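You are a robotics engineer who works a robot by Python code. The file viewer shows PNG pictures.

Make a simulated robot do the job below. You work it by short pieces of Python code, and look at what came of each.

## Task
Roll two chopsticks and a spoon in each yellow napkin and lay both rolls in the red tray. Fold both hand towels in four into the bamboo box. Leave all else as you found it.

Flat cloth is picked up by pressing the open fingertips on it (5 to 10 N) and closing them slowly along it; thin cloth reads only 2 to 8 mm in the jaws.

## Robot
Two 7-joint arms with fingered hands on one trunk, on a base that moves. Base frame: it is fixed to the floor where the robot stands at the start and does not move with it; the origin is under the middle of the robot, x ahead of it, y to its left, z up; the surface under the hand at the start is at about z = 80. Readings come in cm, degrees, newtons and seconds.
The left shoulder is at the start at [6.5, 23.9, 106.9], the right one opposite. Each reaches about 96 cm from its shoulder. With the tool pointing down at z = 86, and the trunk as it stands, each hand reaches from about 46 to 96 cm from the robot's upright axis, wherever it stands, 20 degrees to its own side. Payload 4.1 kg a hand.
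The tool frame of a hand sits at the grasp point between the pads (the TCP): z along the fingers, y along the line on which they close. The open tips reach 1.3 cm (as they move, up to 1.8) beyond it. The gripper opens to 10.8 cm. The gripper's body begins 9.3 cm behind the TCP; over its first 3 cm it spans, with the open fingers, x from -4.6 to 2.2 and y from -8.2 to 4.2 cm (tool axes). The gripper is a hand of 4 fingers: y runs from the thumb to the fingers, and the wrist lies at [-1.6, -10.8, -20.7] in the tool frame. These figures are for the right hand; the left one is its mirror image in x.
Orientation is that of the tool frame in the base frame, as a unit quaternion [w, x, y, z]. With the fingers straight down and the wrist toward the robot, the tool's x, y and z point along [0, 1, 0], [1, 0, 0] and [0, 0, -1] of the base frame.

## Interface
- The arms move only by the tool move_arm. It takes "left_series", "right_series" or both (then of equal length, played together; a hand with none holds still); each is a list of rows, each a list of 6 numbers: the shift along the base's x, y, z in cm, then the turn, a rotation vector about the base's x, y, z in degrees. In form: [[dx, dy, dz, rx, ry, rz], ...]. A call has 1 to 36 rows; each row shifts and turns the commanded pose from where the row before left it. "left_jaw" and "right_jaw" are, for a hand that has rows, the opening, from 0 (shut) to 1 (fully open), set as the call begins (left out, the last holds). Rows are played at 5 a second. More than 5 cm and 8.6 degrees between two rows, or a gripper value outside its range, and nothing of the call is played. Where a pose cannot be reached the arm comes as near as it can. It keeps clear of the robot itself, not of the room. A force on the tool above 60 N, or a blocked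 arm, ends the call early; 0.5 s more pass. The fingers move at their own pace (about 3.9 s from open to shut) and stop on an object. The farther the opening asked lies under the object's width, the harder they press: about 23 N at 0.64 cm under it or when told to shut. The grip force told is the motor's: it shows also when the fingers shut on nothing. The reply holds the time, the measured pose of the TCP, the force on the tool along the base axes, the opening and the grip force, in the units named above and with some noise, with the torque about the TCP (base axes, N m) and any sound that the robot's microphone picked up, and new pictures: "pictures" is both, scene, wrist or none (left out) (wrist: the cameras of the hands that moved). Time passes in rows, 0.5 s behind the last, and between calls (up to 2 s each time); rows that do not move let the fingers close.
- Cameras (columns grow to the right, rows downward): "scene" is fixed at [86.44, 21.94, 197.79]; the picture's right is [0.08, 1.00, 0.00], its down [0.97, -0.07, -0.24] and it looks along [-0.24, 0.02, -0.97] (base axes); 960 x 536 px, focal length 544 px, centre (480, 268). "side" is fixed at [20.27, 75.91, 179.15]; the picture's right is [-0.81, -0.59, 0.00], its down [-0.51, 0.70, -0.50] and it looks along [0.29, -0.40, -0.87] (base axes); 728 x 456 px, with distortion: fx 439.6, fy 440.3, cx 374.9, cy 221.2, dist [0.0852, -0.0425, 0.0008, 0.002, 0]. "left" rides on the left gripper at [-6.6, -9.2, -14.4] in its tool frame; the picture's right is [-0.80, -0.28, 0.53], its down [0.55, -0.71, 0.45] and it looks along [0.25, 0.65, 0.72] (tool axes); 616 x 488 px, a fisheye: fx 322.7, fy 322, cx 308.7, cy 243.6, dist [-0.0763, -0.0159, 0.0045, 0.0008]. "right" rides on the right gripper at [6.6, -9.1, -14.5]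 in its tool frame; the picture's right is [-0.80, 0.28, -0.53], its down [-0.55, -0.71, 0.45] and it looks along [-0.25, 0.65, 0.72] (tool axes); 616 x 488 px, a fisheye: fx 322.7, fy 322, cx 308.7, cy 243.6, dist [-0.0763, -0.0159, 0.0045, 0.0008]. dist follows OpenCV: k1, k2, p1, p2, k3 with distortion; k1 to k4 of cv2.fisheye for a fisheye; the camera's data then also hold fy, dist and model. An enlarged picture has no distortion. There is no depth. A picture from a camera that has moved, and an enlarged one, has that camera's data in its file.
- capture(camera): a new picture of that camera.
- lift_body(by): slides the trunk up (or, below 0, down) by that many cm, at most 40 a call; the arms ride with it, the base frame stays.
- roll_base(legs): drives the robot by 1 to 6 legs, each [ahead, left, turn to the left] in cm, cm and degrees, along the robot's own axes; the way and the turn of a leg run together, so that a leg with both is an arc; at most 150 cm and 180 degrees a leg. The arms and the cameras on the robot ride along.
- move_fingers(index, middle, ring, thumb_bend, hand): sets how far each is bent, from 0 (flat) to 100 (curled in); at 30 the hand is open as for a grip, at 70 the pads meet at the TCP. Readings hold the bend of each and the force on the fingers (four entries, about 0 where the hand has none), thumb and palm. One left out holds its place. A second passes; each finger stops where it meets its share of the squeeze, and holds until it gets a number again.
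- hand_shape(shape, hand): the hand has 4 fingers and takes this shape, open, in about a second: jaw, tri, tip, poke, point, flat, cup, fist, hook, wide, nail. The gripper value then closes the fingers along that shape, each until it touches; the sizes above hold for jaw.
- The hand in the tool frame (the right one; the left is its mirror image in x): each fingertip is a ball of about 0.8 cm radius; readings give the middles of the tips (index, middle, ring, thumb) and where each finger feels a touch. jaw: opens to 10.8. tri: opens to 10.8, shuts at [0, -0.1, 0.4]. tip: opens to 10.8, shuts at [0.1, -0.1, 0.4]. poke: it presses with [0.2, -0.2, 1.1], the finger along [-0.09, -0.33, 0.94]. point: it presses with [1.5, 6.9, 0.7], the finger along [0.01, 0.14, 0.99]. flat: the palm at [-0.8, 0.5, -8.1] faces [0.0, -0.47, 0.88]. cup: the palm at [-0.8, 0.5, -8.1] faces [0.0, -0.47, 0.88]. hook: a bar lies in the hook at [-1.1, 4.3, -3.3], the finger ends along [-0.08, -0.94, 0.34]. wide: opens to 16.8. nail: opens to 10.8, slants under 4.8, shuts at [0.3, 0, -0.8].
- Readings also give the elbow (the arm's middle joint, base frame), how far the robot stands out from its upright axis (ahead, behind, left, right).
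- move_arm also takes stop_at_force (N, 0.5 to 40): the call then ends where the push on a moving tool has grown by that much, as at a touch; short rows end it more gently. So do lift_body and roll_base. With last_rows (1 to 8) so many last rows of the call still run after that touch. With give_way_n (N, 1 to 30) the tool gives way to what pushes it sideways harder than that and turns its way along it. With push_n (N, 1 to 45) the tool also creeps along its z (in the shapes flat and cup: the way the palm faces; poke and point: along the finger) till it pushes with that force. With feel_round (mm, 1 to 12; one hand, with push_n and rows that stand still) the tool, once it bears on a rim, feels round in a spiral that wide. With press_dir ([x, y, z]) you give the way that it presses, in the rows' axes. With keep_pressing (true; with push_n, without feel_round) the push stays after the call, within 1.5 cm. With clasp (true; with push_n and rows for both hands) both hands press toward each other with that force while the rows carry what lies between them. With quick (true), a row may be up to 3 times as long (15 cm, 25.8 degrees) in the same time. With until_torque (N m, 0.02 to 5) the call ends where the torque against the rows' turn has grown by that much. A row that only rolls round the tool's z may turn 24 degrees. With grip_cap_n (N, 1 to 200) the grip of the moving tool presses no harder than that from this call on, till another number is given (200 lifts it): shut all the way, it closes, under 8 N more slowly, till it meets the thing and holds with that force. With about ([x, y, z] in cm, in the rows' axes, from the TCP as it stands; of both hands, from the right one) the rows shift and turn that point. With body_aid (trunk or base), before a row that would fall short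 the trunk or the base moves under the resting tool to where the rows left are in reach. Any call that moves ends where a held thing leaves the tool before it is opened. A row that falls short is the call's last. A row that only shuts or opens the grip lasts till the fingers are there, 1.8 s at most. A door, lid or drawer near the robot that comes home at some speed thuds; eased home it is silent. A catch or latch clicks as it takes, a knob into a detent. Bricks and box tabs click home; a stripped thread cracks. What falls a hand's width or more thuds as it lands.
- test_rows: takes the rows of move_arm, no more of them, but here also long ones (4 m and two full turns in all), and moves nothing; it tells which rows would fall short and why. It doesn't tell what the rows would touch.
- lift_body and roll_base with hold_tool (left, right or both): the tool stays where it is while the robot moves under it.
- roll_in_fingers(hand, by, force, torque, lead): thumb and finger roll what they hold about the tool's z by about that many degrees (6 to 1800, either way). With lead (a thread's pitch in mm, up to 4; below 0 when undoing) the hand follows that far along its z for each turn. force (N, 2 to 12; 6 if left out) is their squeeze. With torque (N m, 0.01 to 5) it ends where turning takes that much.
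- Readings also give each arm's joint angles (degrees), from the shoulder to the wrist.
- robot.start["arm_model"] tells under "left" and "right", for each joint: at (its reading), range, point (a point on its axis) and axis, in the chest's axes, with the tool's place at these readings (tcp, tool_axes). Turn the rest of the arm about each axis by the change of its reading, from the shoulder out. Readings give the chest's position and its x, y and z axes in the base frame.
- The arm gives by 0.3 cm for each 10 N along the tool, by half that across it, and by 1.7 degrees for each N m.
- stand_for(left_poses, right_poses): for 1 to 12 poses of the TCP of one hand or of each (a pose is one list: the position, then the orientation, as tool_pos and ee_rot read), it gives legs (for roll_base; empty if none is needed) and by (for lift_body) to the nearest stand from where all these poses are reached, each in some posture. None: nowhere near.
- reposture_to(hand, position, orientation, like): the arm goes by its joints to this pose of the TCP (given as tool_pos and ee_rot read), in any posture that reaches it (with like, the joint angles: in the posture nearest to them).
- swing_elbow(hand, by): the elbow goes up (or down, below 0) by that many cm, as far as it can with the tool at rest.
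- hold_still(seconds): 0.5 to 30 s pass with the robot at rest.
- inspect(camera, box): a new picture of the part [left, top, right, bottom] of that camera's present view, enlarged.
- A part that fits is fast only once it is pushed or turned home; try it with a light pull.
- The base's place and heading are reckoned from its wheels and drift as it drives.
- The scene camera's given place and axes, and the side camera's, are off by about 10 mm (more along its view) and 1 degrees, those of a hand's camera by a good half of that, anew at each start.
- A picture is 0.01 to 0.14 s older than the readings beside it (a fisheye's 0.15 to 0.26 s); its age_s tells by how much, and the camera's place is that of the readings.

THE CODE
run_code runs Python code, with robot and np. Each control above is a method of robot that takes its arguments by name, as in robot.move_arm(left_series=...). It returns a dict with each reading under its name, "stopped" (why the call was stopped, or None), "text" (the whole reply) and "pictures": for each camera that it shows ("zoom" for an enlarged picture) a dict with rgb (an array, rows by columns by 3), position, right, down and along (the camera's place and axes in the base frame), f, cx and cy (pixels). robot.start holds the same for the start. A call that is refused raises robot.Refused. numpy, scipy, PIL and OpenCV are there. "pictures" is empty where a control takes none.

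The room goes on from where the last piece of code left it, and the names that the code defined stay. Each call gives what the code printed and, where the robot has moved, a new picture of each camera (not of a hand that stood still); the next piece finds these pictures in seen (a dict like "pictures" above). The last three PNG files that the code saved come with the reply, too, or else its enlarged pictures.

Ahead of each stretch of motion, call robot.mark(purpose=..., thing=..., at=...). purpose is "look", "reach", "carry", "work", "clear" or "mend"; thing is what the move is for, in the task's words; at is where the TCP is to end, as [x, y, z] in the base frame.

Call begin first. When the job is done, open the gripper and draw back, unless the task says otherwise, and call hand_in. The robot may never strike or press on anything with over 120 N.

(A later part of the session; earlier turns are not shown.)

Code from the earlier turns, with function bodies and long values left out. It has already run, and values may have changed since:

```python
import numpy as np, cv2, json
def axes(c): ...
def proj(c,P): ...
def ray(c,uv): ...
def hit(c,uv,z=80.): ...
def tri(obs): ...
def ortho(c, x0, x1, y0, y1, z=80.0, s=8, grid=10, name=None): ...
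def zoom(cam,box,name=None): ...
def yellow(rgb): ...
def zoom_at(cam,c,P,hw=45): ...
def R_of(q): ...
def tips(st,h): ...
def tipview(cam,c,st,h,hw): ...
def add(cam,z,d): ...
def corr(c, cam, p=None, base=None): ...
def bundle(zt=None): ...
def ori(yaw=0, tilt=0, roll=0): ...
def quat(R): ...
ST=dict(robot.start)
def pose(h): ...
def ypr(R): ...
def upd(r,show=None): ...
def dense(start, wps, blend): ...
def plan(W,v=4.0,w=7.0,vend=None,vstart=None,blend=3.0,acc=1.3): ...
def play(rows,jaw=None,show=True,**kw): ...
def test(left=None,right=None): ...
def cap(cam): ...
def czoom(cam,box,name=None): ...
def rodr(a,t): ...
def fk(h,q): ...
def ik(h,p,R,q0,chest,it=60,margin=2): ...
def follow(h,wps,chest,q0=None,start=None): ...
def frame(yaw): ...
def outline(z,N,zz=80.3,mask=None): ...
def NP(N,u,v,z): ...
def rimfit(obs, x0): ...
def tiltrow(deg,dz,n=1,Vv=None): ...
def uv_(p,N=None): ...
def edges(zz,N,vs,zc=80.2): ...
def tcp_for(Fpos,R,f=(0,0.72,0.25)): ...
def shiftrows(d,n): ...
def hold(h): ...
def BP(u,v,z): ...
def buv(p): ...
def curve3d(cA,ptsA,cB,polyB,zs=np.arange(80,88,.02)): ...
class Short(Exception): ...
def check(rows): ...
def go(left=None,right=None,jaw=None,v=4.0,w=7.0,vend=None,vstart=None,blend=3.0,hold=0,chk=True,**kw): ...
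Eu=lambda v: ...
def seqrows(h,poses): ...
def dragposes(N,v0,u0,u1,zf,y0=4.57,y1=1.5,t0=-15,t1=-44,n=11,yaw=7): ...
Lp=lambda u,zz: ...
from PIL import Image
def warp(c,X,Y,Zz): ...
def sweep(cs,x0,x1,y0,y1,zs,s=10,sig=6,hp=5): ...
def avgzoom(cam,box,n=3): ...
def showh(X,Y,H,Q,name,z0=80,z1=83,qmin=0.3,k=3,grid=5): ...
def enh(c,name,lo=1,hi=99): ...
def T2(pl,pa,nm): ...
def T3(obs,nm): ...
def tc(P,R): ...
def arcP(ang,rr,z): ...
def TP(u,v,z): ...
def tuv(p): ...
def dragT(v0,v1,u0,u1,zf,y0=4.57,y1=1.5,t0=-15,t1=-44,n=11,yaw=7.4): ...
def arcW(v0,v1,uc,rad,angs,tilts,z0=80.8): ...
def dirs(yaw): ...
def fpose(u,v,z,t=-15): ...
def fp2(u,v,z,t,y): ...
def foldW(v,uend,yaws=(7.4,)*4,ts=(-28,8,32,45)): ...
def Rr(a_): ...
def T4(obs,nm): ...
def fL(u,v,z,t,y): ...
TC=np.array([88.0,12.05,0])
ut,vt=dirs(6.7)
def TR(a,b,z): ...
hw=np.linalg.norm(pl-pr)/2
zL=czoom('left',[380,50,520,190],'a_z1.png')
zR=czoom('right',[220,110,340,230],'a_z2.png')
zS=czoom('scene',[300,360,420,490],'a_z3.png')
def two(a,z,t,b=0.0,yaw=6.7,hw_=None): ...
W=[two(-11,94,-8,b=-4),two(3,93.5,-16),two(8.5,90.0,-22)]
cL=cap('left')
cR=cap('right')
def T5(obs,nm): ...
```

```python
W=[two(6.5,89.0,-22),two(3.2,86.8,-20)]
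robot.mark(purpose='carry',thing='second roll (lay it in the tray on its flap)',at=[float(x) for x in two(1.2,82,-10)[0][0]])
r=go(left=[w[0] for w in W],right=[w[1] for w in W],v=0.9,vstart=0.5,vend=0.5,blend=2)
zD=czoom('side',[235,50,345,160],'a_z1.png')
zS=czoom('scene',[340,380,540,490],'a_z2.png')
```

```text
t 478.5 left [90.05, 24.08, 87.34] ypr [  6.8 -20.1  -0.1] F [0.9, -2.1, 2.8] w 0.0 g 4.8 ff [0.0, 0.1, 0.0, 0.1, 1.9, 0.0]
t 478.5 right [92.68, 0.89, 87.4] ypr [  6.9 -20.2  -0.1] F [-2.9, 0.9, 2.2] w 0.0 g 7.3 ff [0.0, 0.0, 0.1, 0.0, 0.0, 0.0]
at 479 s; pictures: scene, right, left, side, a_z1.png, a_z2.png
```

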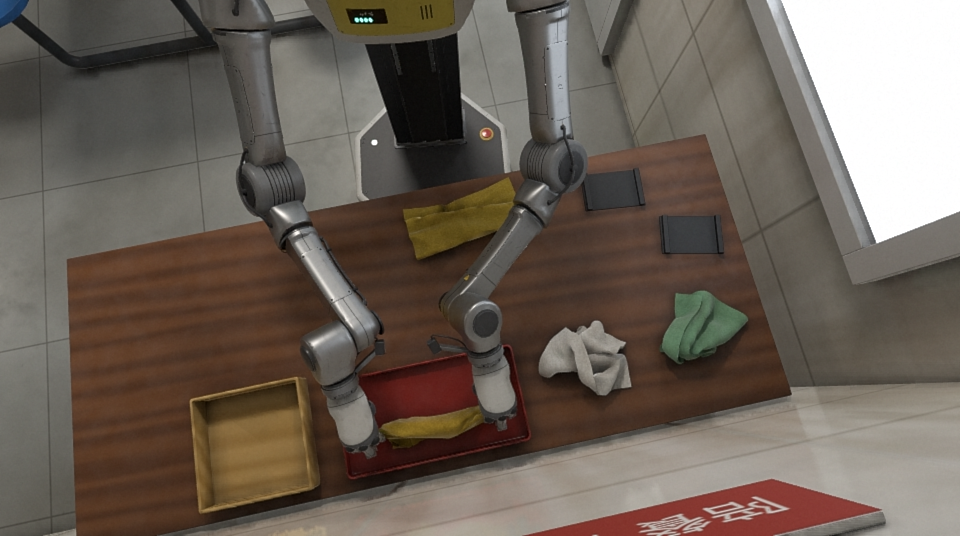

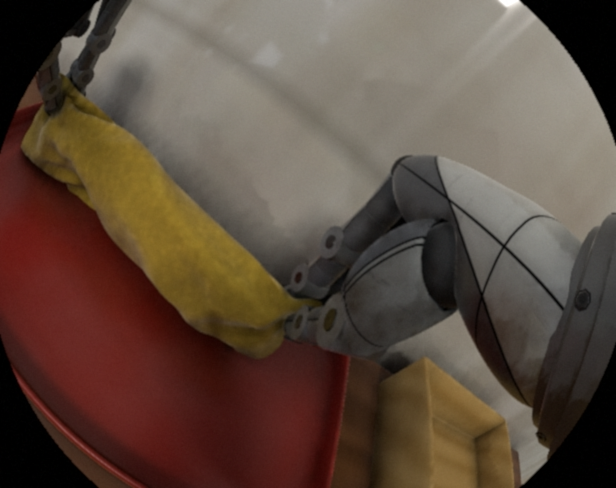

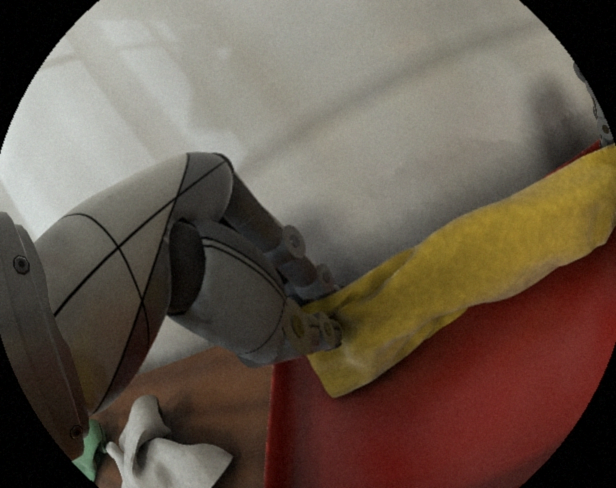

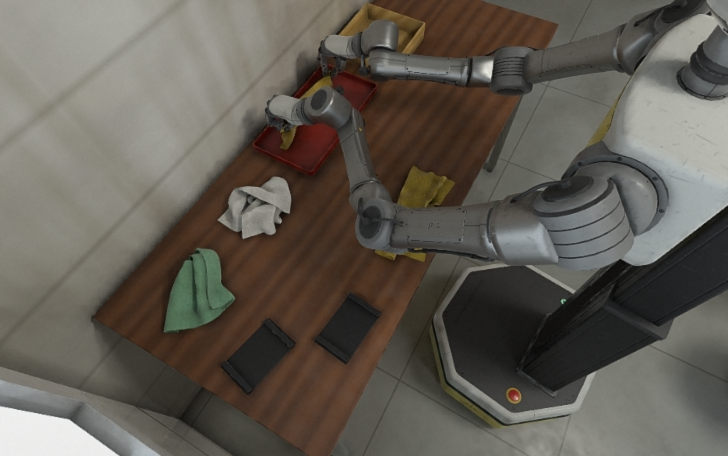

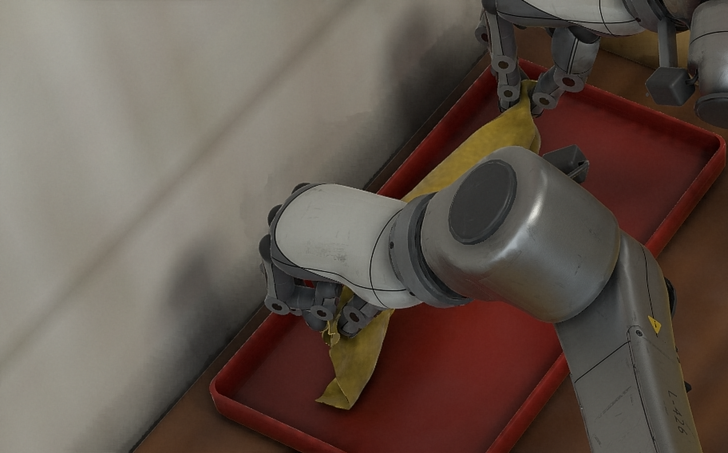

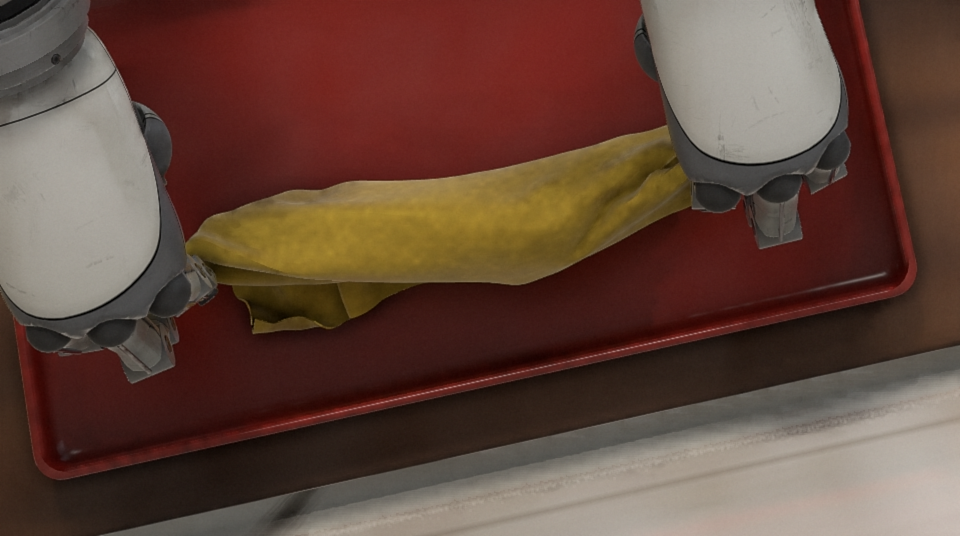

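```python
W=[two(1.5,84.6,-17),two(1.4,82.1,-10)]
r=go(left=[w[0] for w in W],right=[w[1] for w in W],v=0.9,vstart=0.5,vend=0.35,blend=1.5,stop_at_force=8)
zD=czoom('side',[235,50,345,160],'a_z1.png')
zS=czoom('scene',[340,370,540,480],'a_z2.png')
```

```text
t 481.3 left [88.3, 23.9, 82.63] ypr [ 6.6 -9.8 -0. ] F [2.0, -0.1, 3.9] w 0.0 g 4.8 ff [0.0, 0.1, 0.1, 0.0, 1.2, 0.0]
t 481.3 right [91.06, 0.72, 82.57] ypr [ 6.8 -9.8 -0.2] F [-1.3, -0.1, 2.4] w 0.0 g 7.1 ff [0.0, 0.0, 0.1, 0.1, 0.0, 0.0]
at 481 s; pictures: scene, right, left, side, a_z1.png, a_z2.png
```

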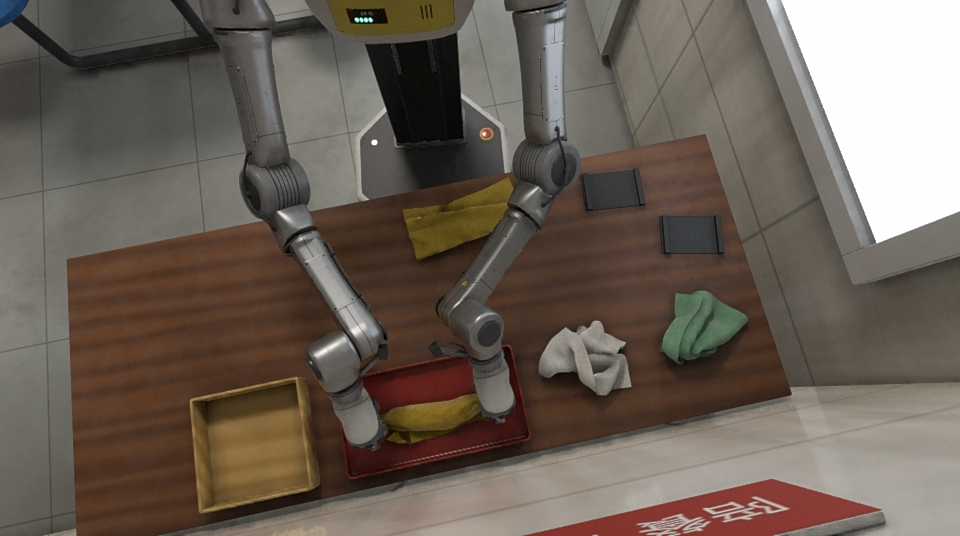

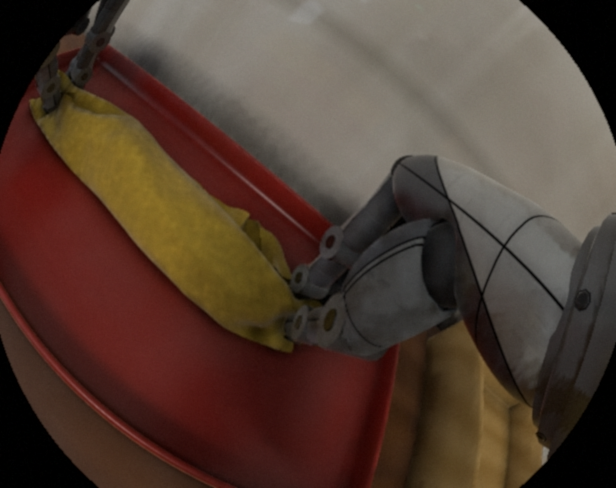

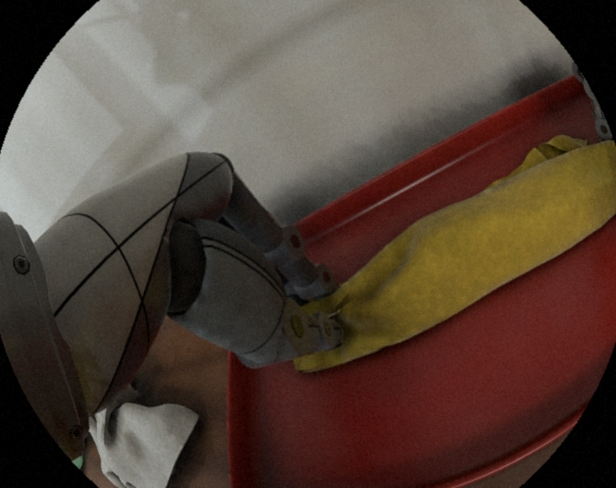

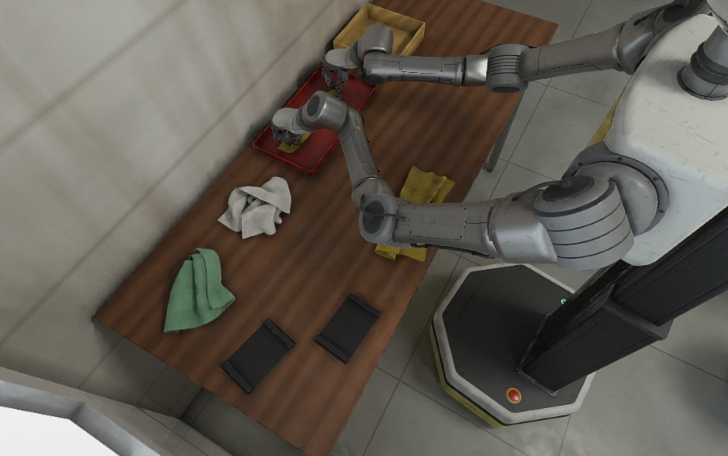

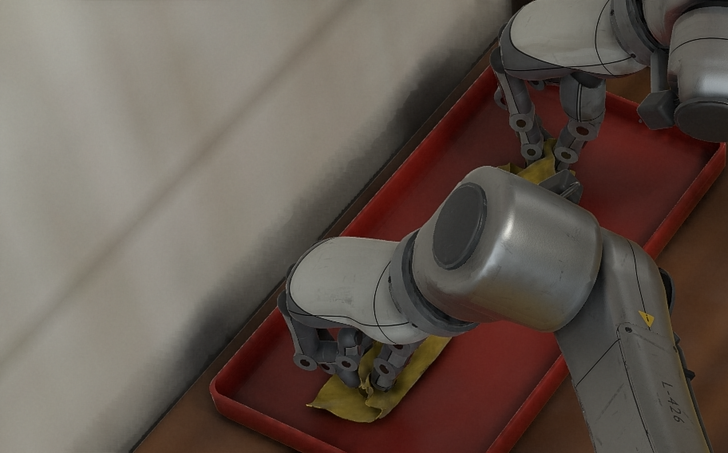

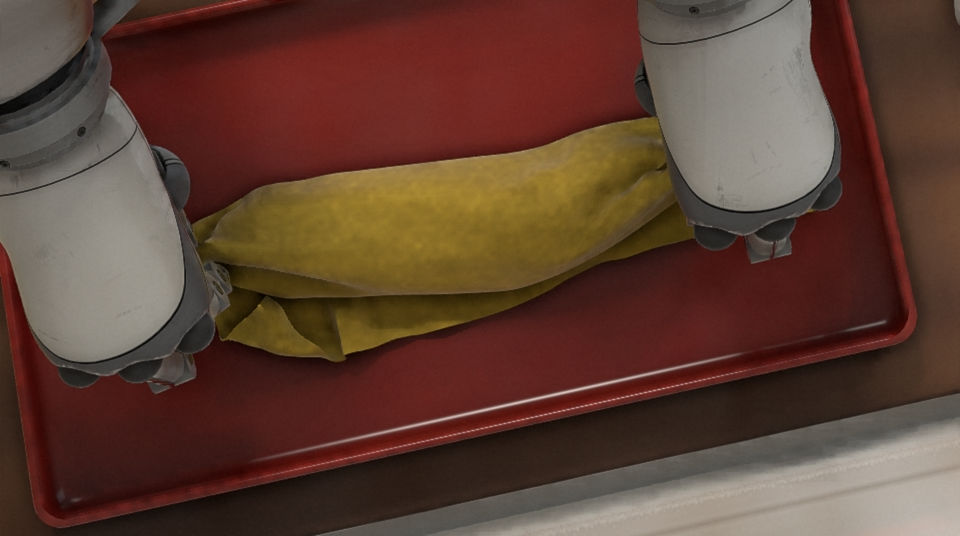

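```python
W=[two(2.3,82.9,-10),two(3.6,82.4,-10)]
robot.mark(purpose='work',thing='second roll (roll it onto its seam)',at=[float(x) for x in W[-1][0][0]])
r=go(left=[w[0] for w in W],right=[w[1] for w in W],v=0.6,vstart=0.4,vend=0.35,blend=1.0)
zS=czoom('scene',[340,370,540,480],'a_z2.png')
```

```text
t 482.9 left [90.54, 24.13, 82.75] ypr [ 6.6 -9.9 -0.1] F [0.8, -0.7, 1.5] w 0.0 g 4.7 ff [0.1, 0.1, 0.0, 0.1, 1.1, 0.0]
t 482.9 right [93.25, 1.01, 82.81] ypr [ 6.8 -9.7 -0.1] F [-2.7, -0.6, 1.6] w 0.0 g 7.3 ff [0.0, 0.0, 0.1, 0.0, 0.0, 0.0]
at 484 s; pictures: scene, right, left, side, a_z2.png
```

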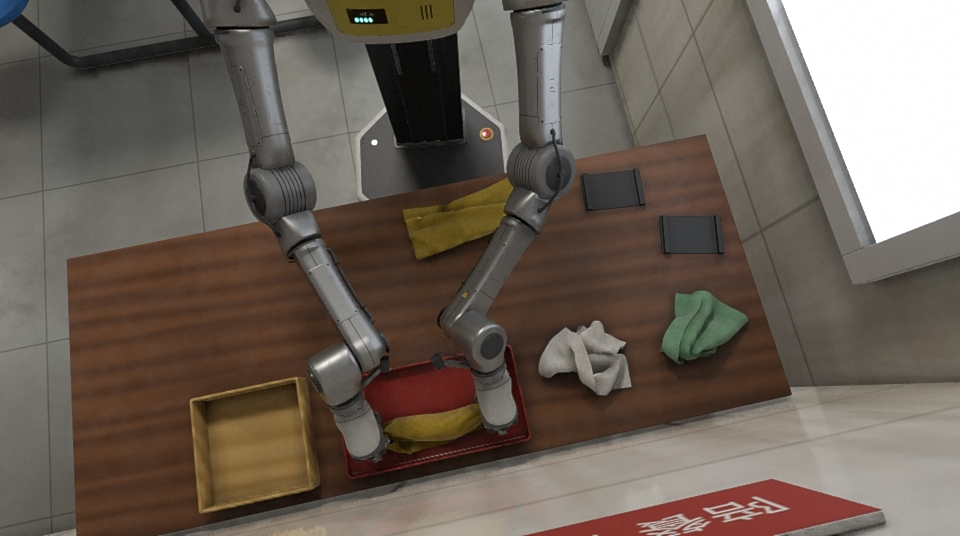

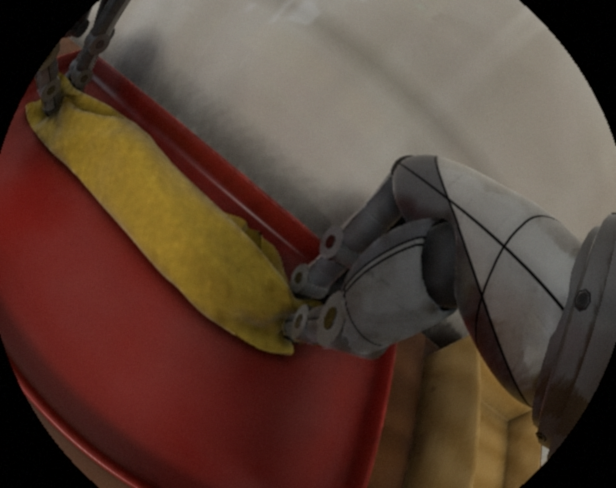

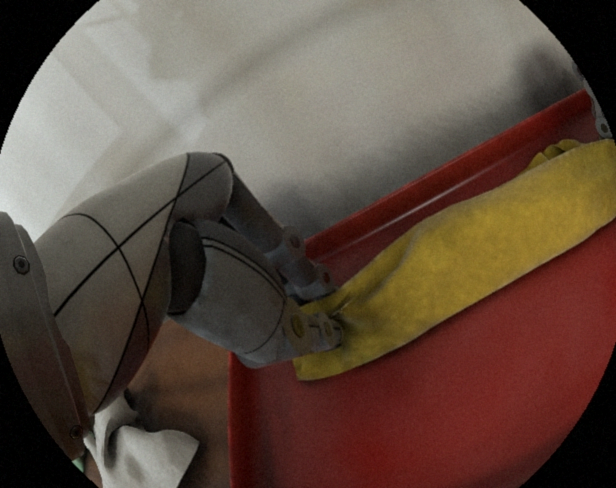

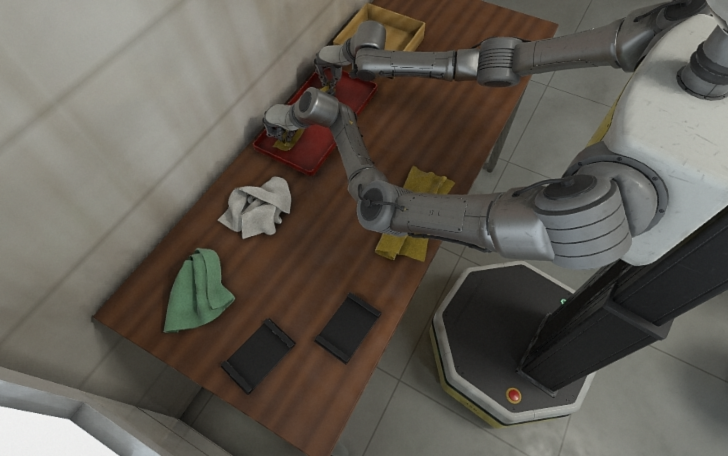

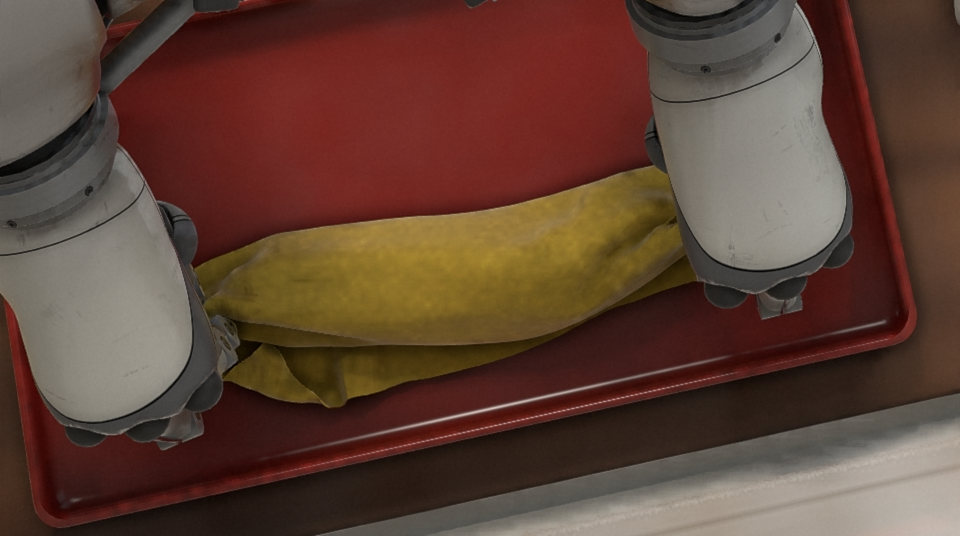

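```python
pl,Rl_=pose('left'); pr,Rr_=pose('right')
robot.mark(purpose='clear',thing='second roll',at=[float(x) for x in pl+[-2,0,8]])
up=np.array([0,0,1.])
wl=[(pl+up*3.5+vt*0.3,Rl_),(pl+up*8-ut*4,Rl_)]; wr=[(pr+up*3.5-vt*0.3,Rr_),(pr+up*8-ut*4,Rr_)]
rows=plan({'left':wl,'right':wr},v=2.0,vstart=0.4,vend=1.0,blend=2)
for h in rows: rows[h]=[[0,0,-0.1,0,0,0]]*3+[[0.]*6]*3+rows[h]
r=play(rows,jaw=0.3)
zS=czoom('scene',[340,370,540,480],'a_z2.png')
```

```text
t 487.5 left [86.52, 23.68, 90.5] ypr [  6.6 -10.1  -0.1] F [2.5, 0.2, 1.5] w 3.16 g 0.1 ff [0.1, 0.0, 0.0, 0.0, 0.0, 0.0]
t 487.5 right [89.25, 0.44, 90.52] ypr [  6.6 -10.1   0.2] F [0.6, 0.6, 1.2] w 3.04 g 0.1 ff [0.0, 0.0, 0.1, 0.0, 0.0, 0.0]
at 487 s; pictures: scene, right, left, side, a_z2.png
```

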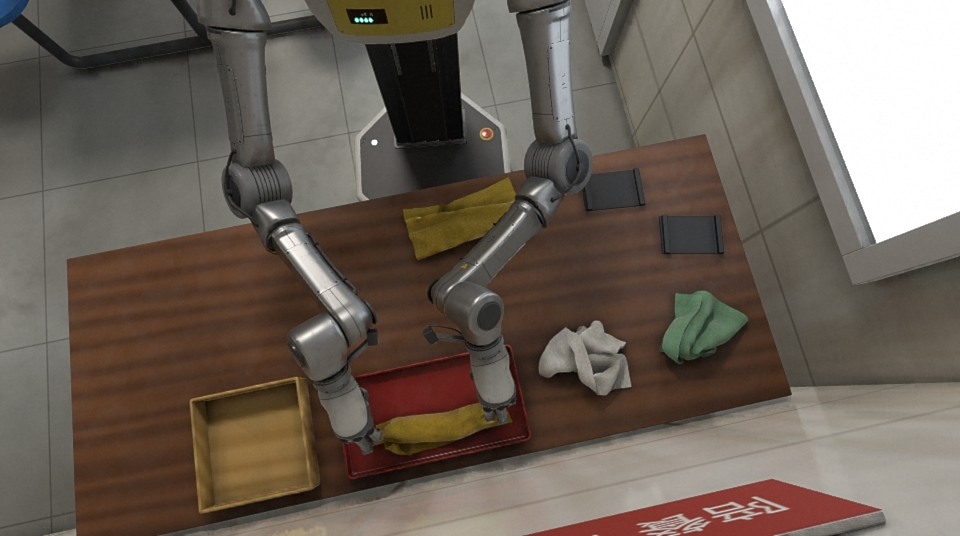

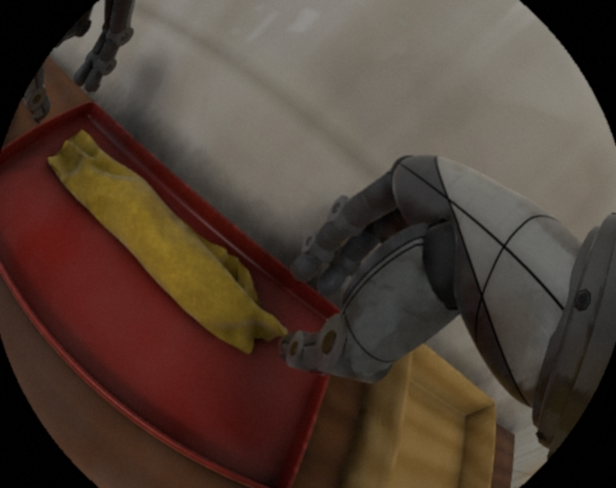

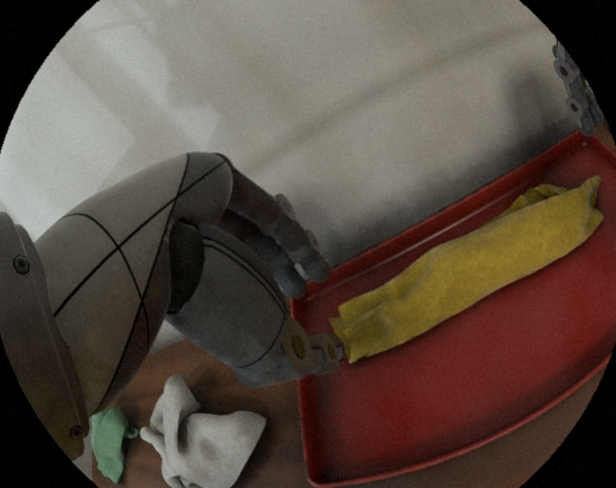

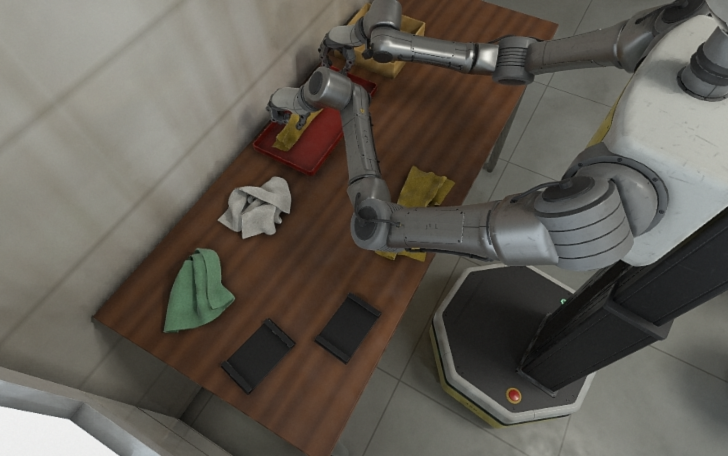

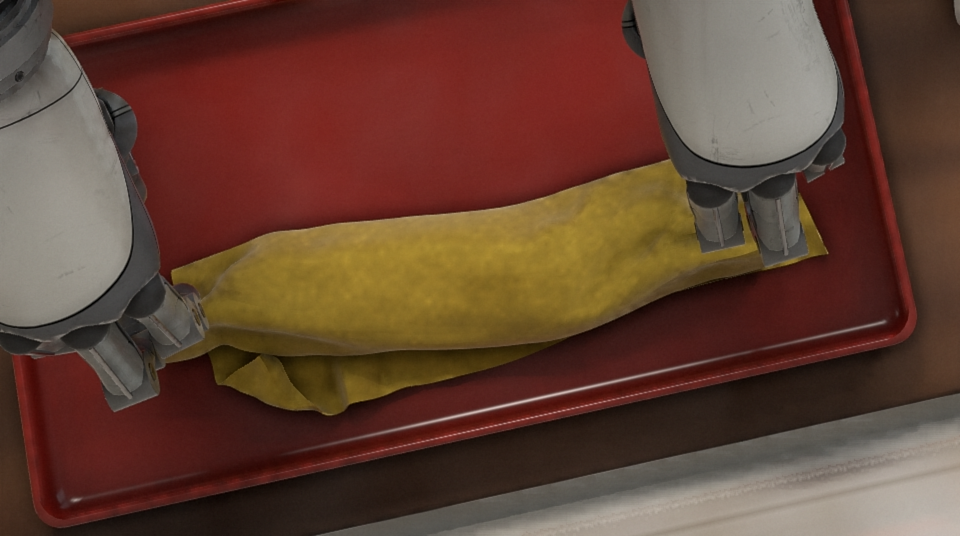

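```python
R1=ori(14.6,0)
pl,_=pose('left'); pr,_=pose('right')
wl=[(np.array([60,31.5,91.0]),ori(12,-3)),(np.array([46.9,34.6,87.0]),R1)]
wr=[(np.array([64.5,8.6,91.0]),ori(12,-3)),(np.array([52.6,11.9,87.0]),R1)]
robot.mark(purpose='reach',thing='first roll (both ends)',at=[46.9,34.6,87.0])
r=go(left=wl,right=wr,jaw=0.6,v=4,blend=6)
aL=avgzoom('left',[290,130,616,456],3); aR=avgzoom('right',[0,90,326,416],3)
Image.fromarray(aL['rgb'].astype(np.uint8)).save('a_z1.png'); Image.fromarray(aR['rgb'].astype(np.uint8)).save('a_z2.png')
print(ST['left_joint angles'],ST['left_elbow'],ST['right_joint angles'])
```

```text
t 491.2 left [46.92, 34.61, 87.01] ypr [14.8  0.   0. ] F [1.2, 0.4, 1.6] w 6.18 g 0.1 ff [0.0, 0.1, 0.0, 0.1, 0.0, 0.0]
t 491.2 right [52.66, 11.97, 86.98] ypr [14.4  0.3 -0.1] F [-0.7, 0.0, 2.8] w 6.53 g 0.0 ff [0.0, 0.1, 0.0, 0.0, 0.0, 0.1]
[0.1, 30.6, -42.9, 141.0, -13.5, -105.9, 66.5] [15.6, 53.4, 91.9] [17.0, 12.7, -52.7, 125.2, -1.8, -95.2, 39.3]
at 491 s; pictures: scene, right, left, side, a_z1.png, a_z2.png
```

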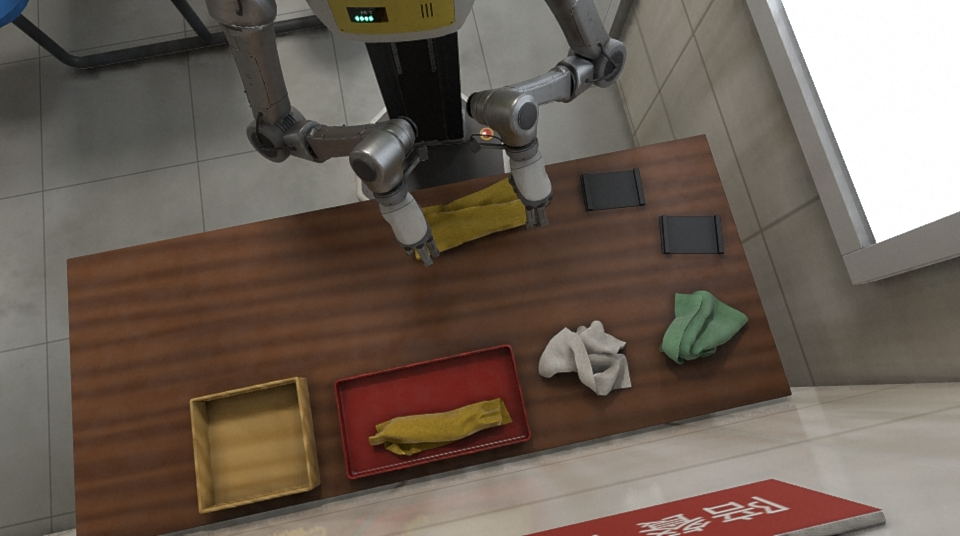

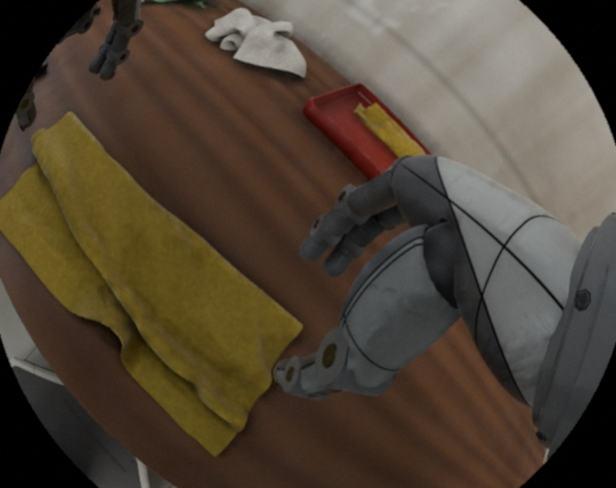

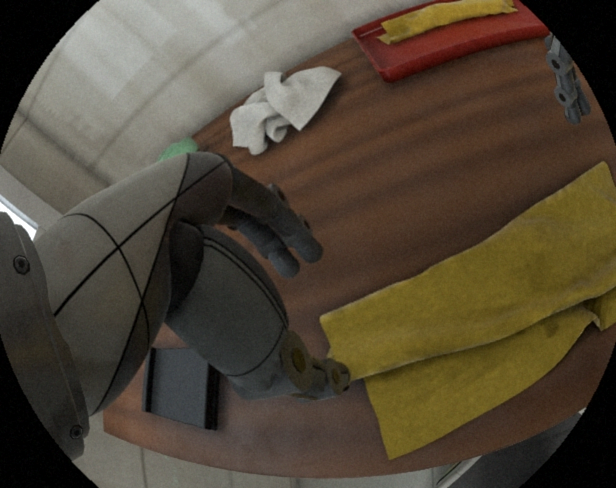

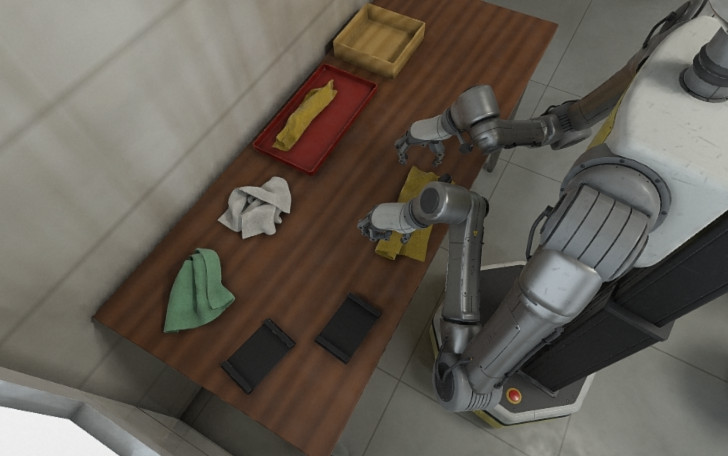

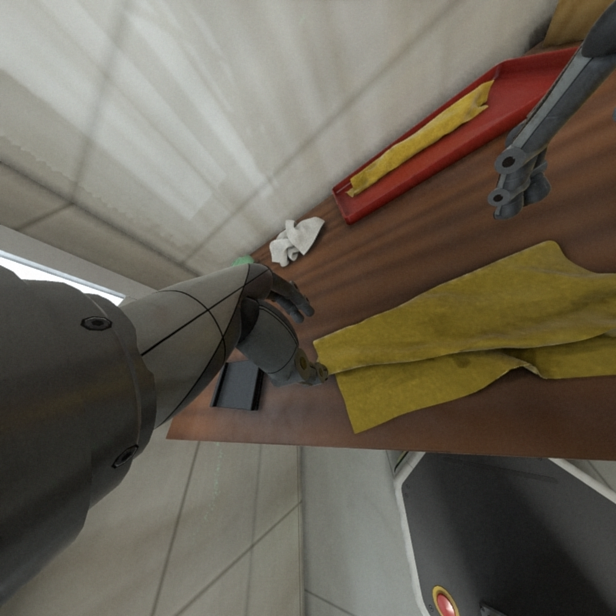

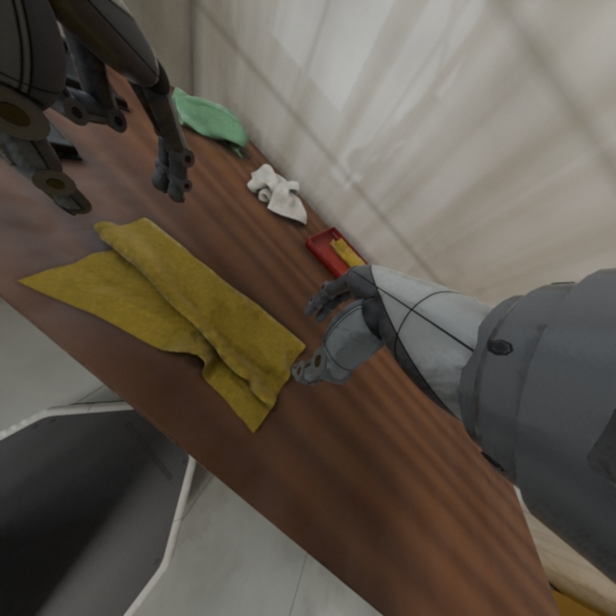

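```python
aL=avgzoom('left',[310,170,616,476],3); aR=avgzoom('right',[0,130,300,430],3)
cL=cap('left'); cR=cap('right')
X,Y,H,Q=sweep([aL,aR],38,58,7,40,np.arange(79.8,84.1,0.1),s=10,sig=7)
showh(X,Y,H,Q,'a_h.png',80,84,qmin=0.35)
im=np.vstack([ortho(cL,36,58,5,42,z=81.0,s=22,grid=5),ortho(cR,36,58,5,42,z=81.0,s=22,grid=5)])
Image.fromarray(im).save('a_o.png')
zD=czoom('side',[365,215,440,275],'a_z1.png')
```

```text
at 491 s; pictures: a_h.png, a_o.png, a_z1.png
```

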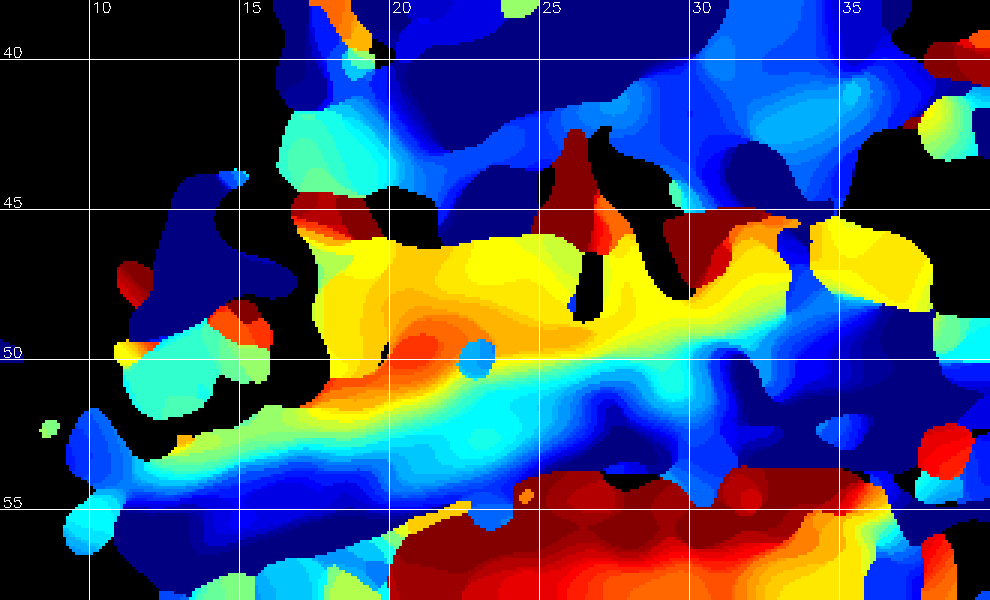

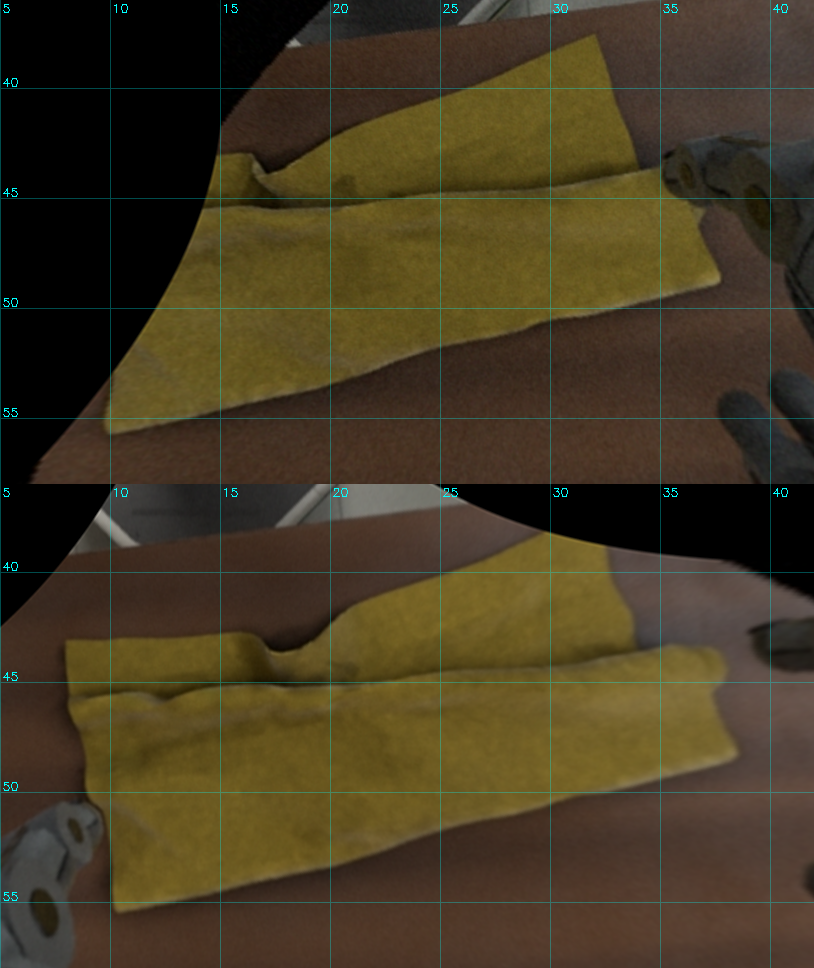

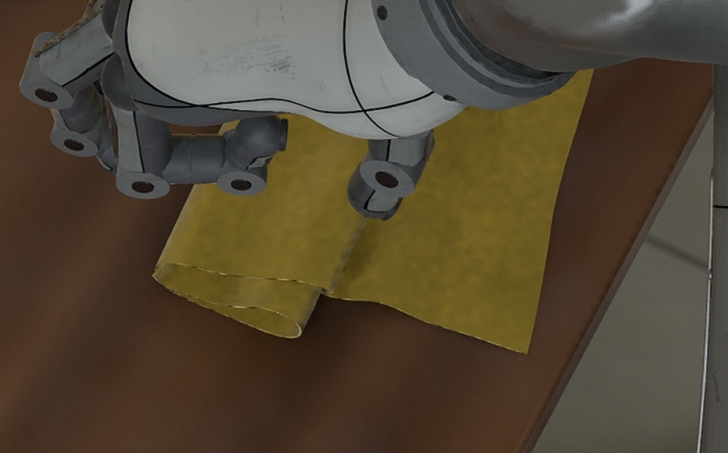

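```python
wl=[(np.array([46.5,34.3,83.8]),R1),(np.array([46.5,34.3,81.45]),R1)]
wr=[(np.array([52.2,11.7,83.8]),R1),(np.array([52.2,11.7,81.45]),R1)]
robot.mark(purpose='reach',thing='first roll (both ends)',at=[46.5,34.3,81.4])
r=go(left=wl,right=wr,jaw={'left':0.56,'right':0.59},v=1.6,vend=0.4,blend=1)
zL1=czoom('left',[250,210,430,390],'a_z1.png')
zR2=czoom('right',[186,210,366,390],'a_z2.png')
zD=czoom('side',[365,215,440,275],'a_z3.png')
```

```text
t 492.7 left [46.46, 34.3, 81.42] ypr [14.8  0.   0. ] F [1.7, 0.0, 2.5] w 6.12 g 0.0 ff [0.0, 0.1, 0.0, 0.1, 0.0, 0.0]
t 492.7 right [52.18, 11.63, 81.52] ypr [14.9 -0.1  0.1] F [-1.4, -0.6, 2.1] w 6.44 g 0.1 ff [0.0, 0.0, 0.1, 0.0, 0.0, 0.1]
at 493 s; pictures: scene, right, left, side, a_z1.png, a_z2.png, a_z3.png
```

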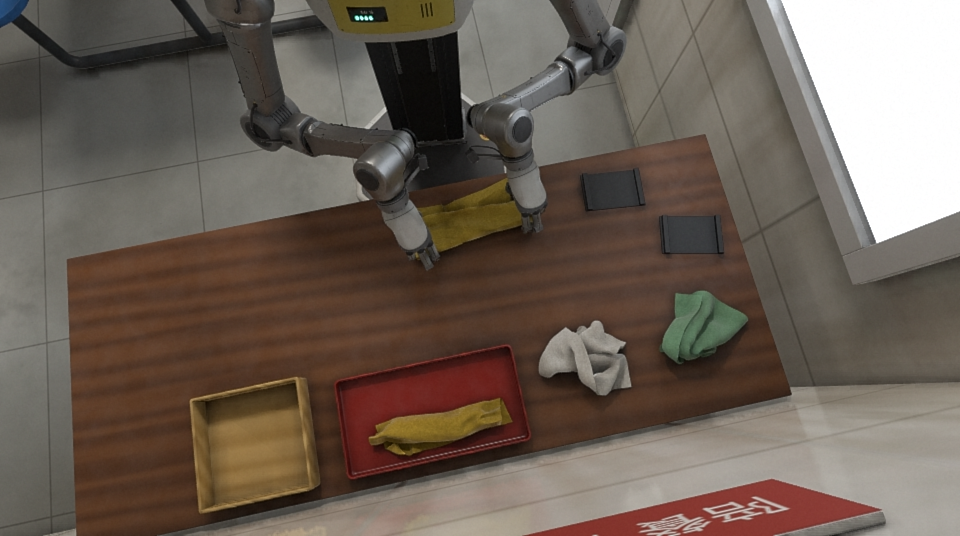

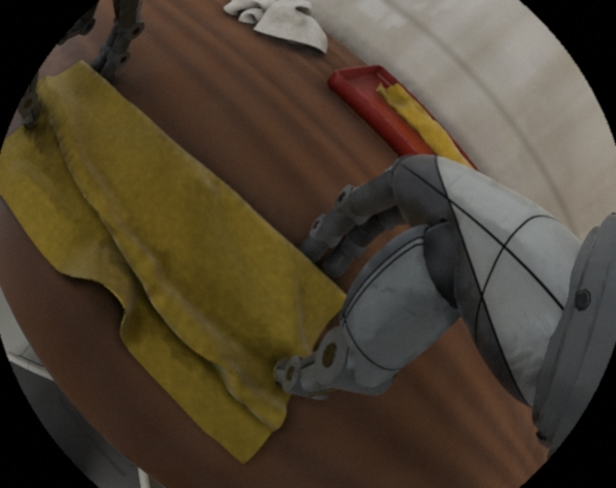

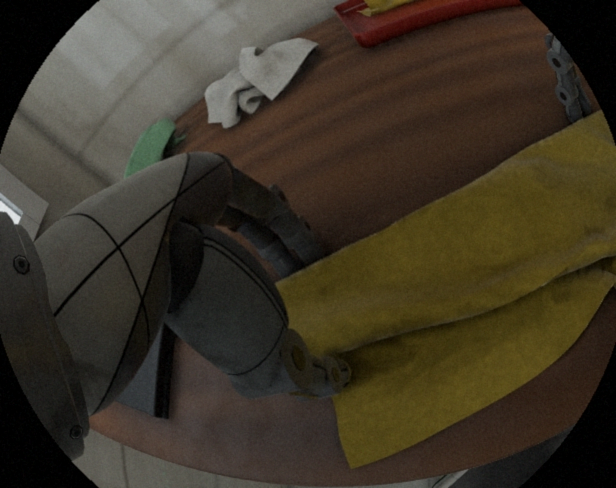

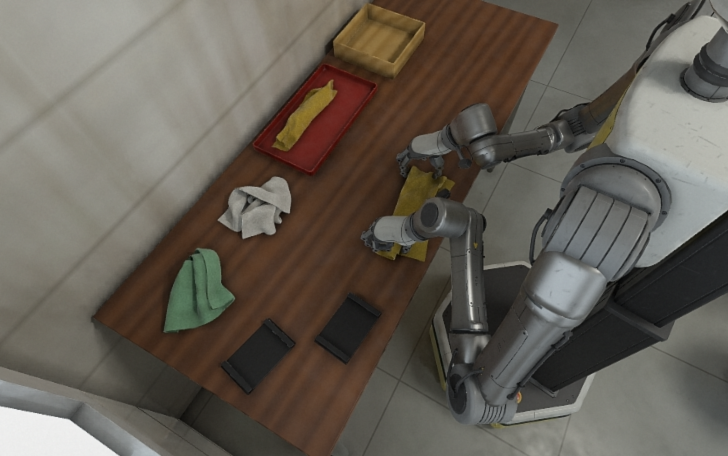

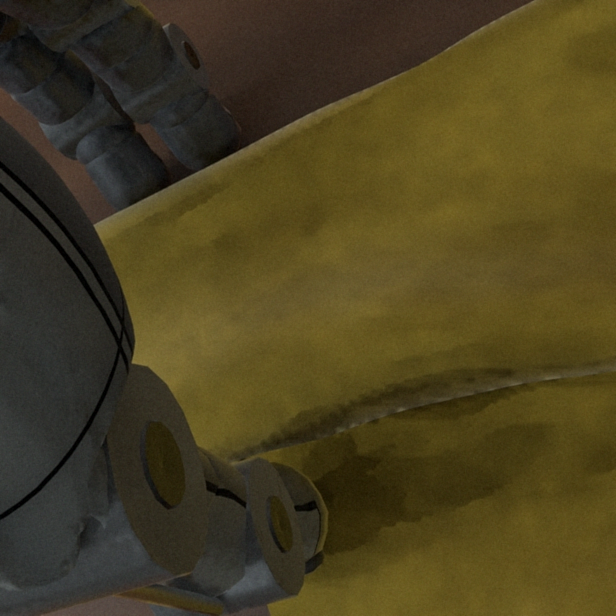

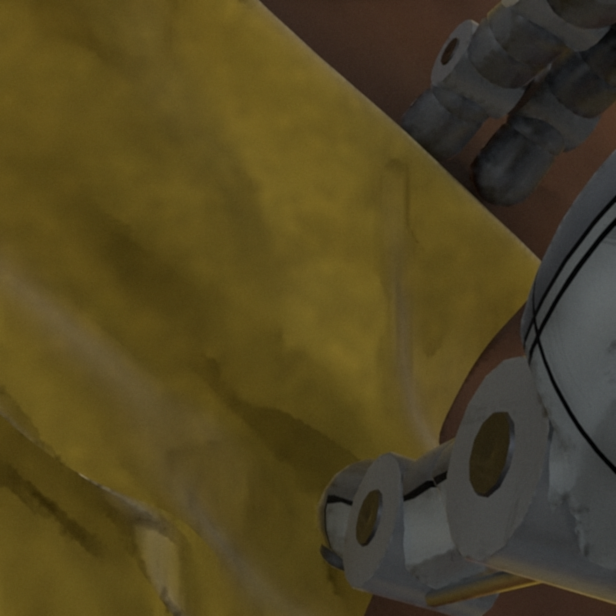

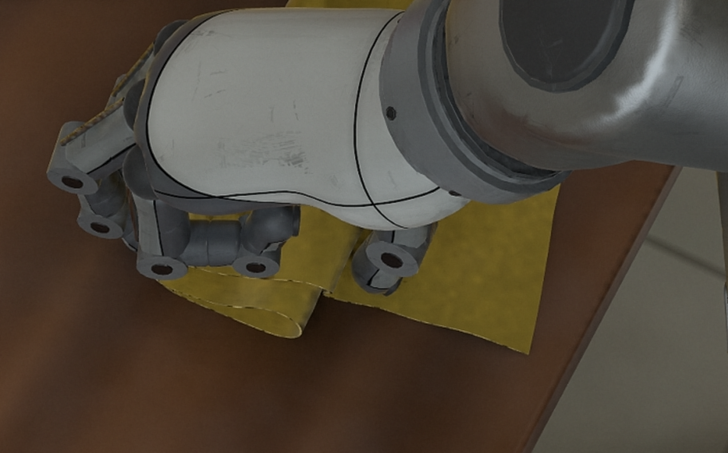

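```python
robot.mark(purpose='reach',thing='first roll (grip both ends)',at=[46.5,34.3,81.3])
rows={'left':[[0.]*6]*14,'right':[[0.]*6]*14}
r=play(rows,jaw=0.0,push_n=4.5,grip_cap_n=16)
print(ST['left_fingertips'],ST['right_fingertips'])
zL1=czoom('left',[250,210,430,390],'a_z1.png')
zR2=czoom('right',[186,210,366,390],'a_z2.png')
zD=czoom('side',[365,215,440,275],'a_z3.png')
```

```text
t 498.6 left [46.47, 34.33, 81.61] ypr [14.8 -0.1 -0.1] F [2.8, -0.5, 5.0] w 0.0 g 4.7 ff [0.7, 0.0, 0.0, 0.1, 1.2, 0.0]
t 498.6 right [52.23, 11.63, 81.38] ypr [14.9 -0.1  0.1] F [-2.4, -1.1, 4.3] w 0.0 g 15.7 ff [0.0, 0.1, 0.0, 0.1, 0.1, 0.0]
[[-0.87, 0.24, 0.39], [1.06, 0.13, 0.47], [2.68, -0.73, -6.45], [0.0, -1.39, 0.49]] [[1.1, 0.23, 0.42], [-0.75, 0.04, 0.32], [-2.83, -0.42, -7.07], [-0.04, -1.3, 0.36]]
at 501 s; pictures: scene, right, left, side, a_z1.png, a_z2.png, a_z3.png
```

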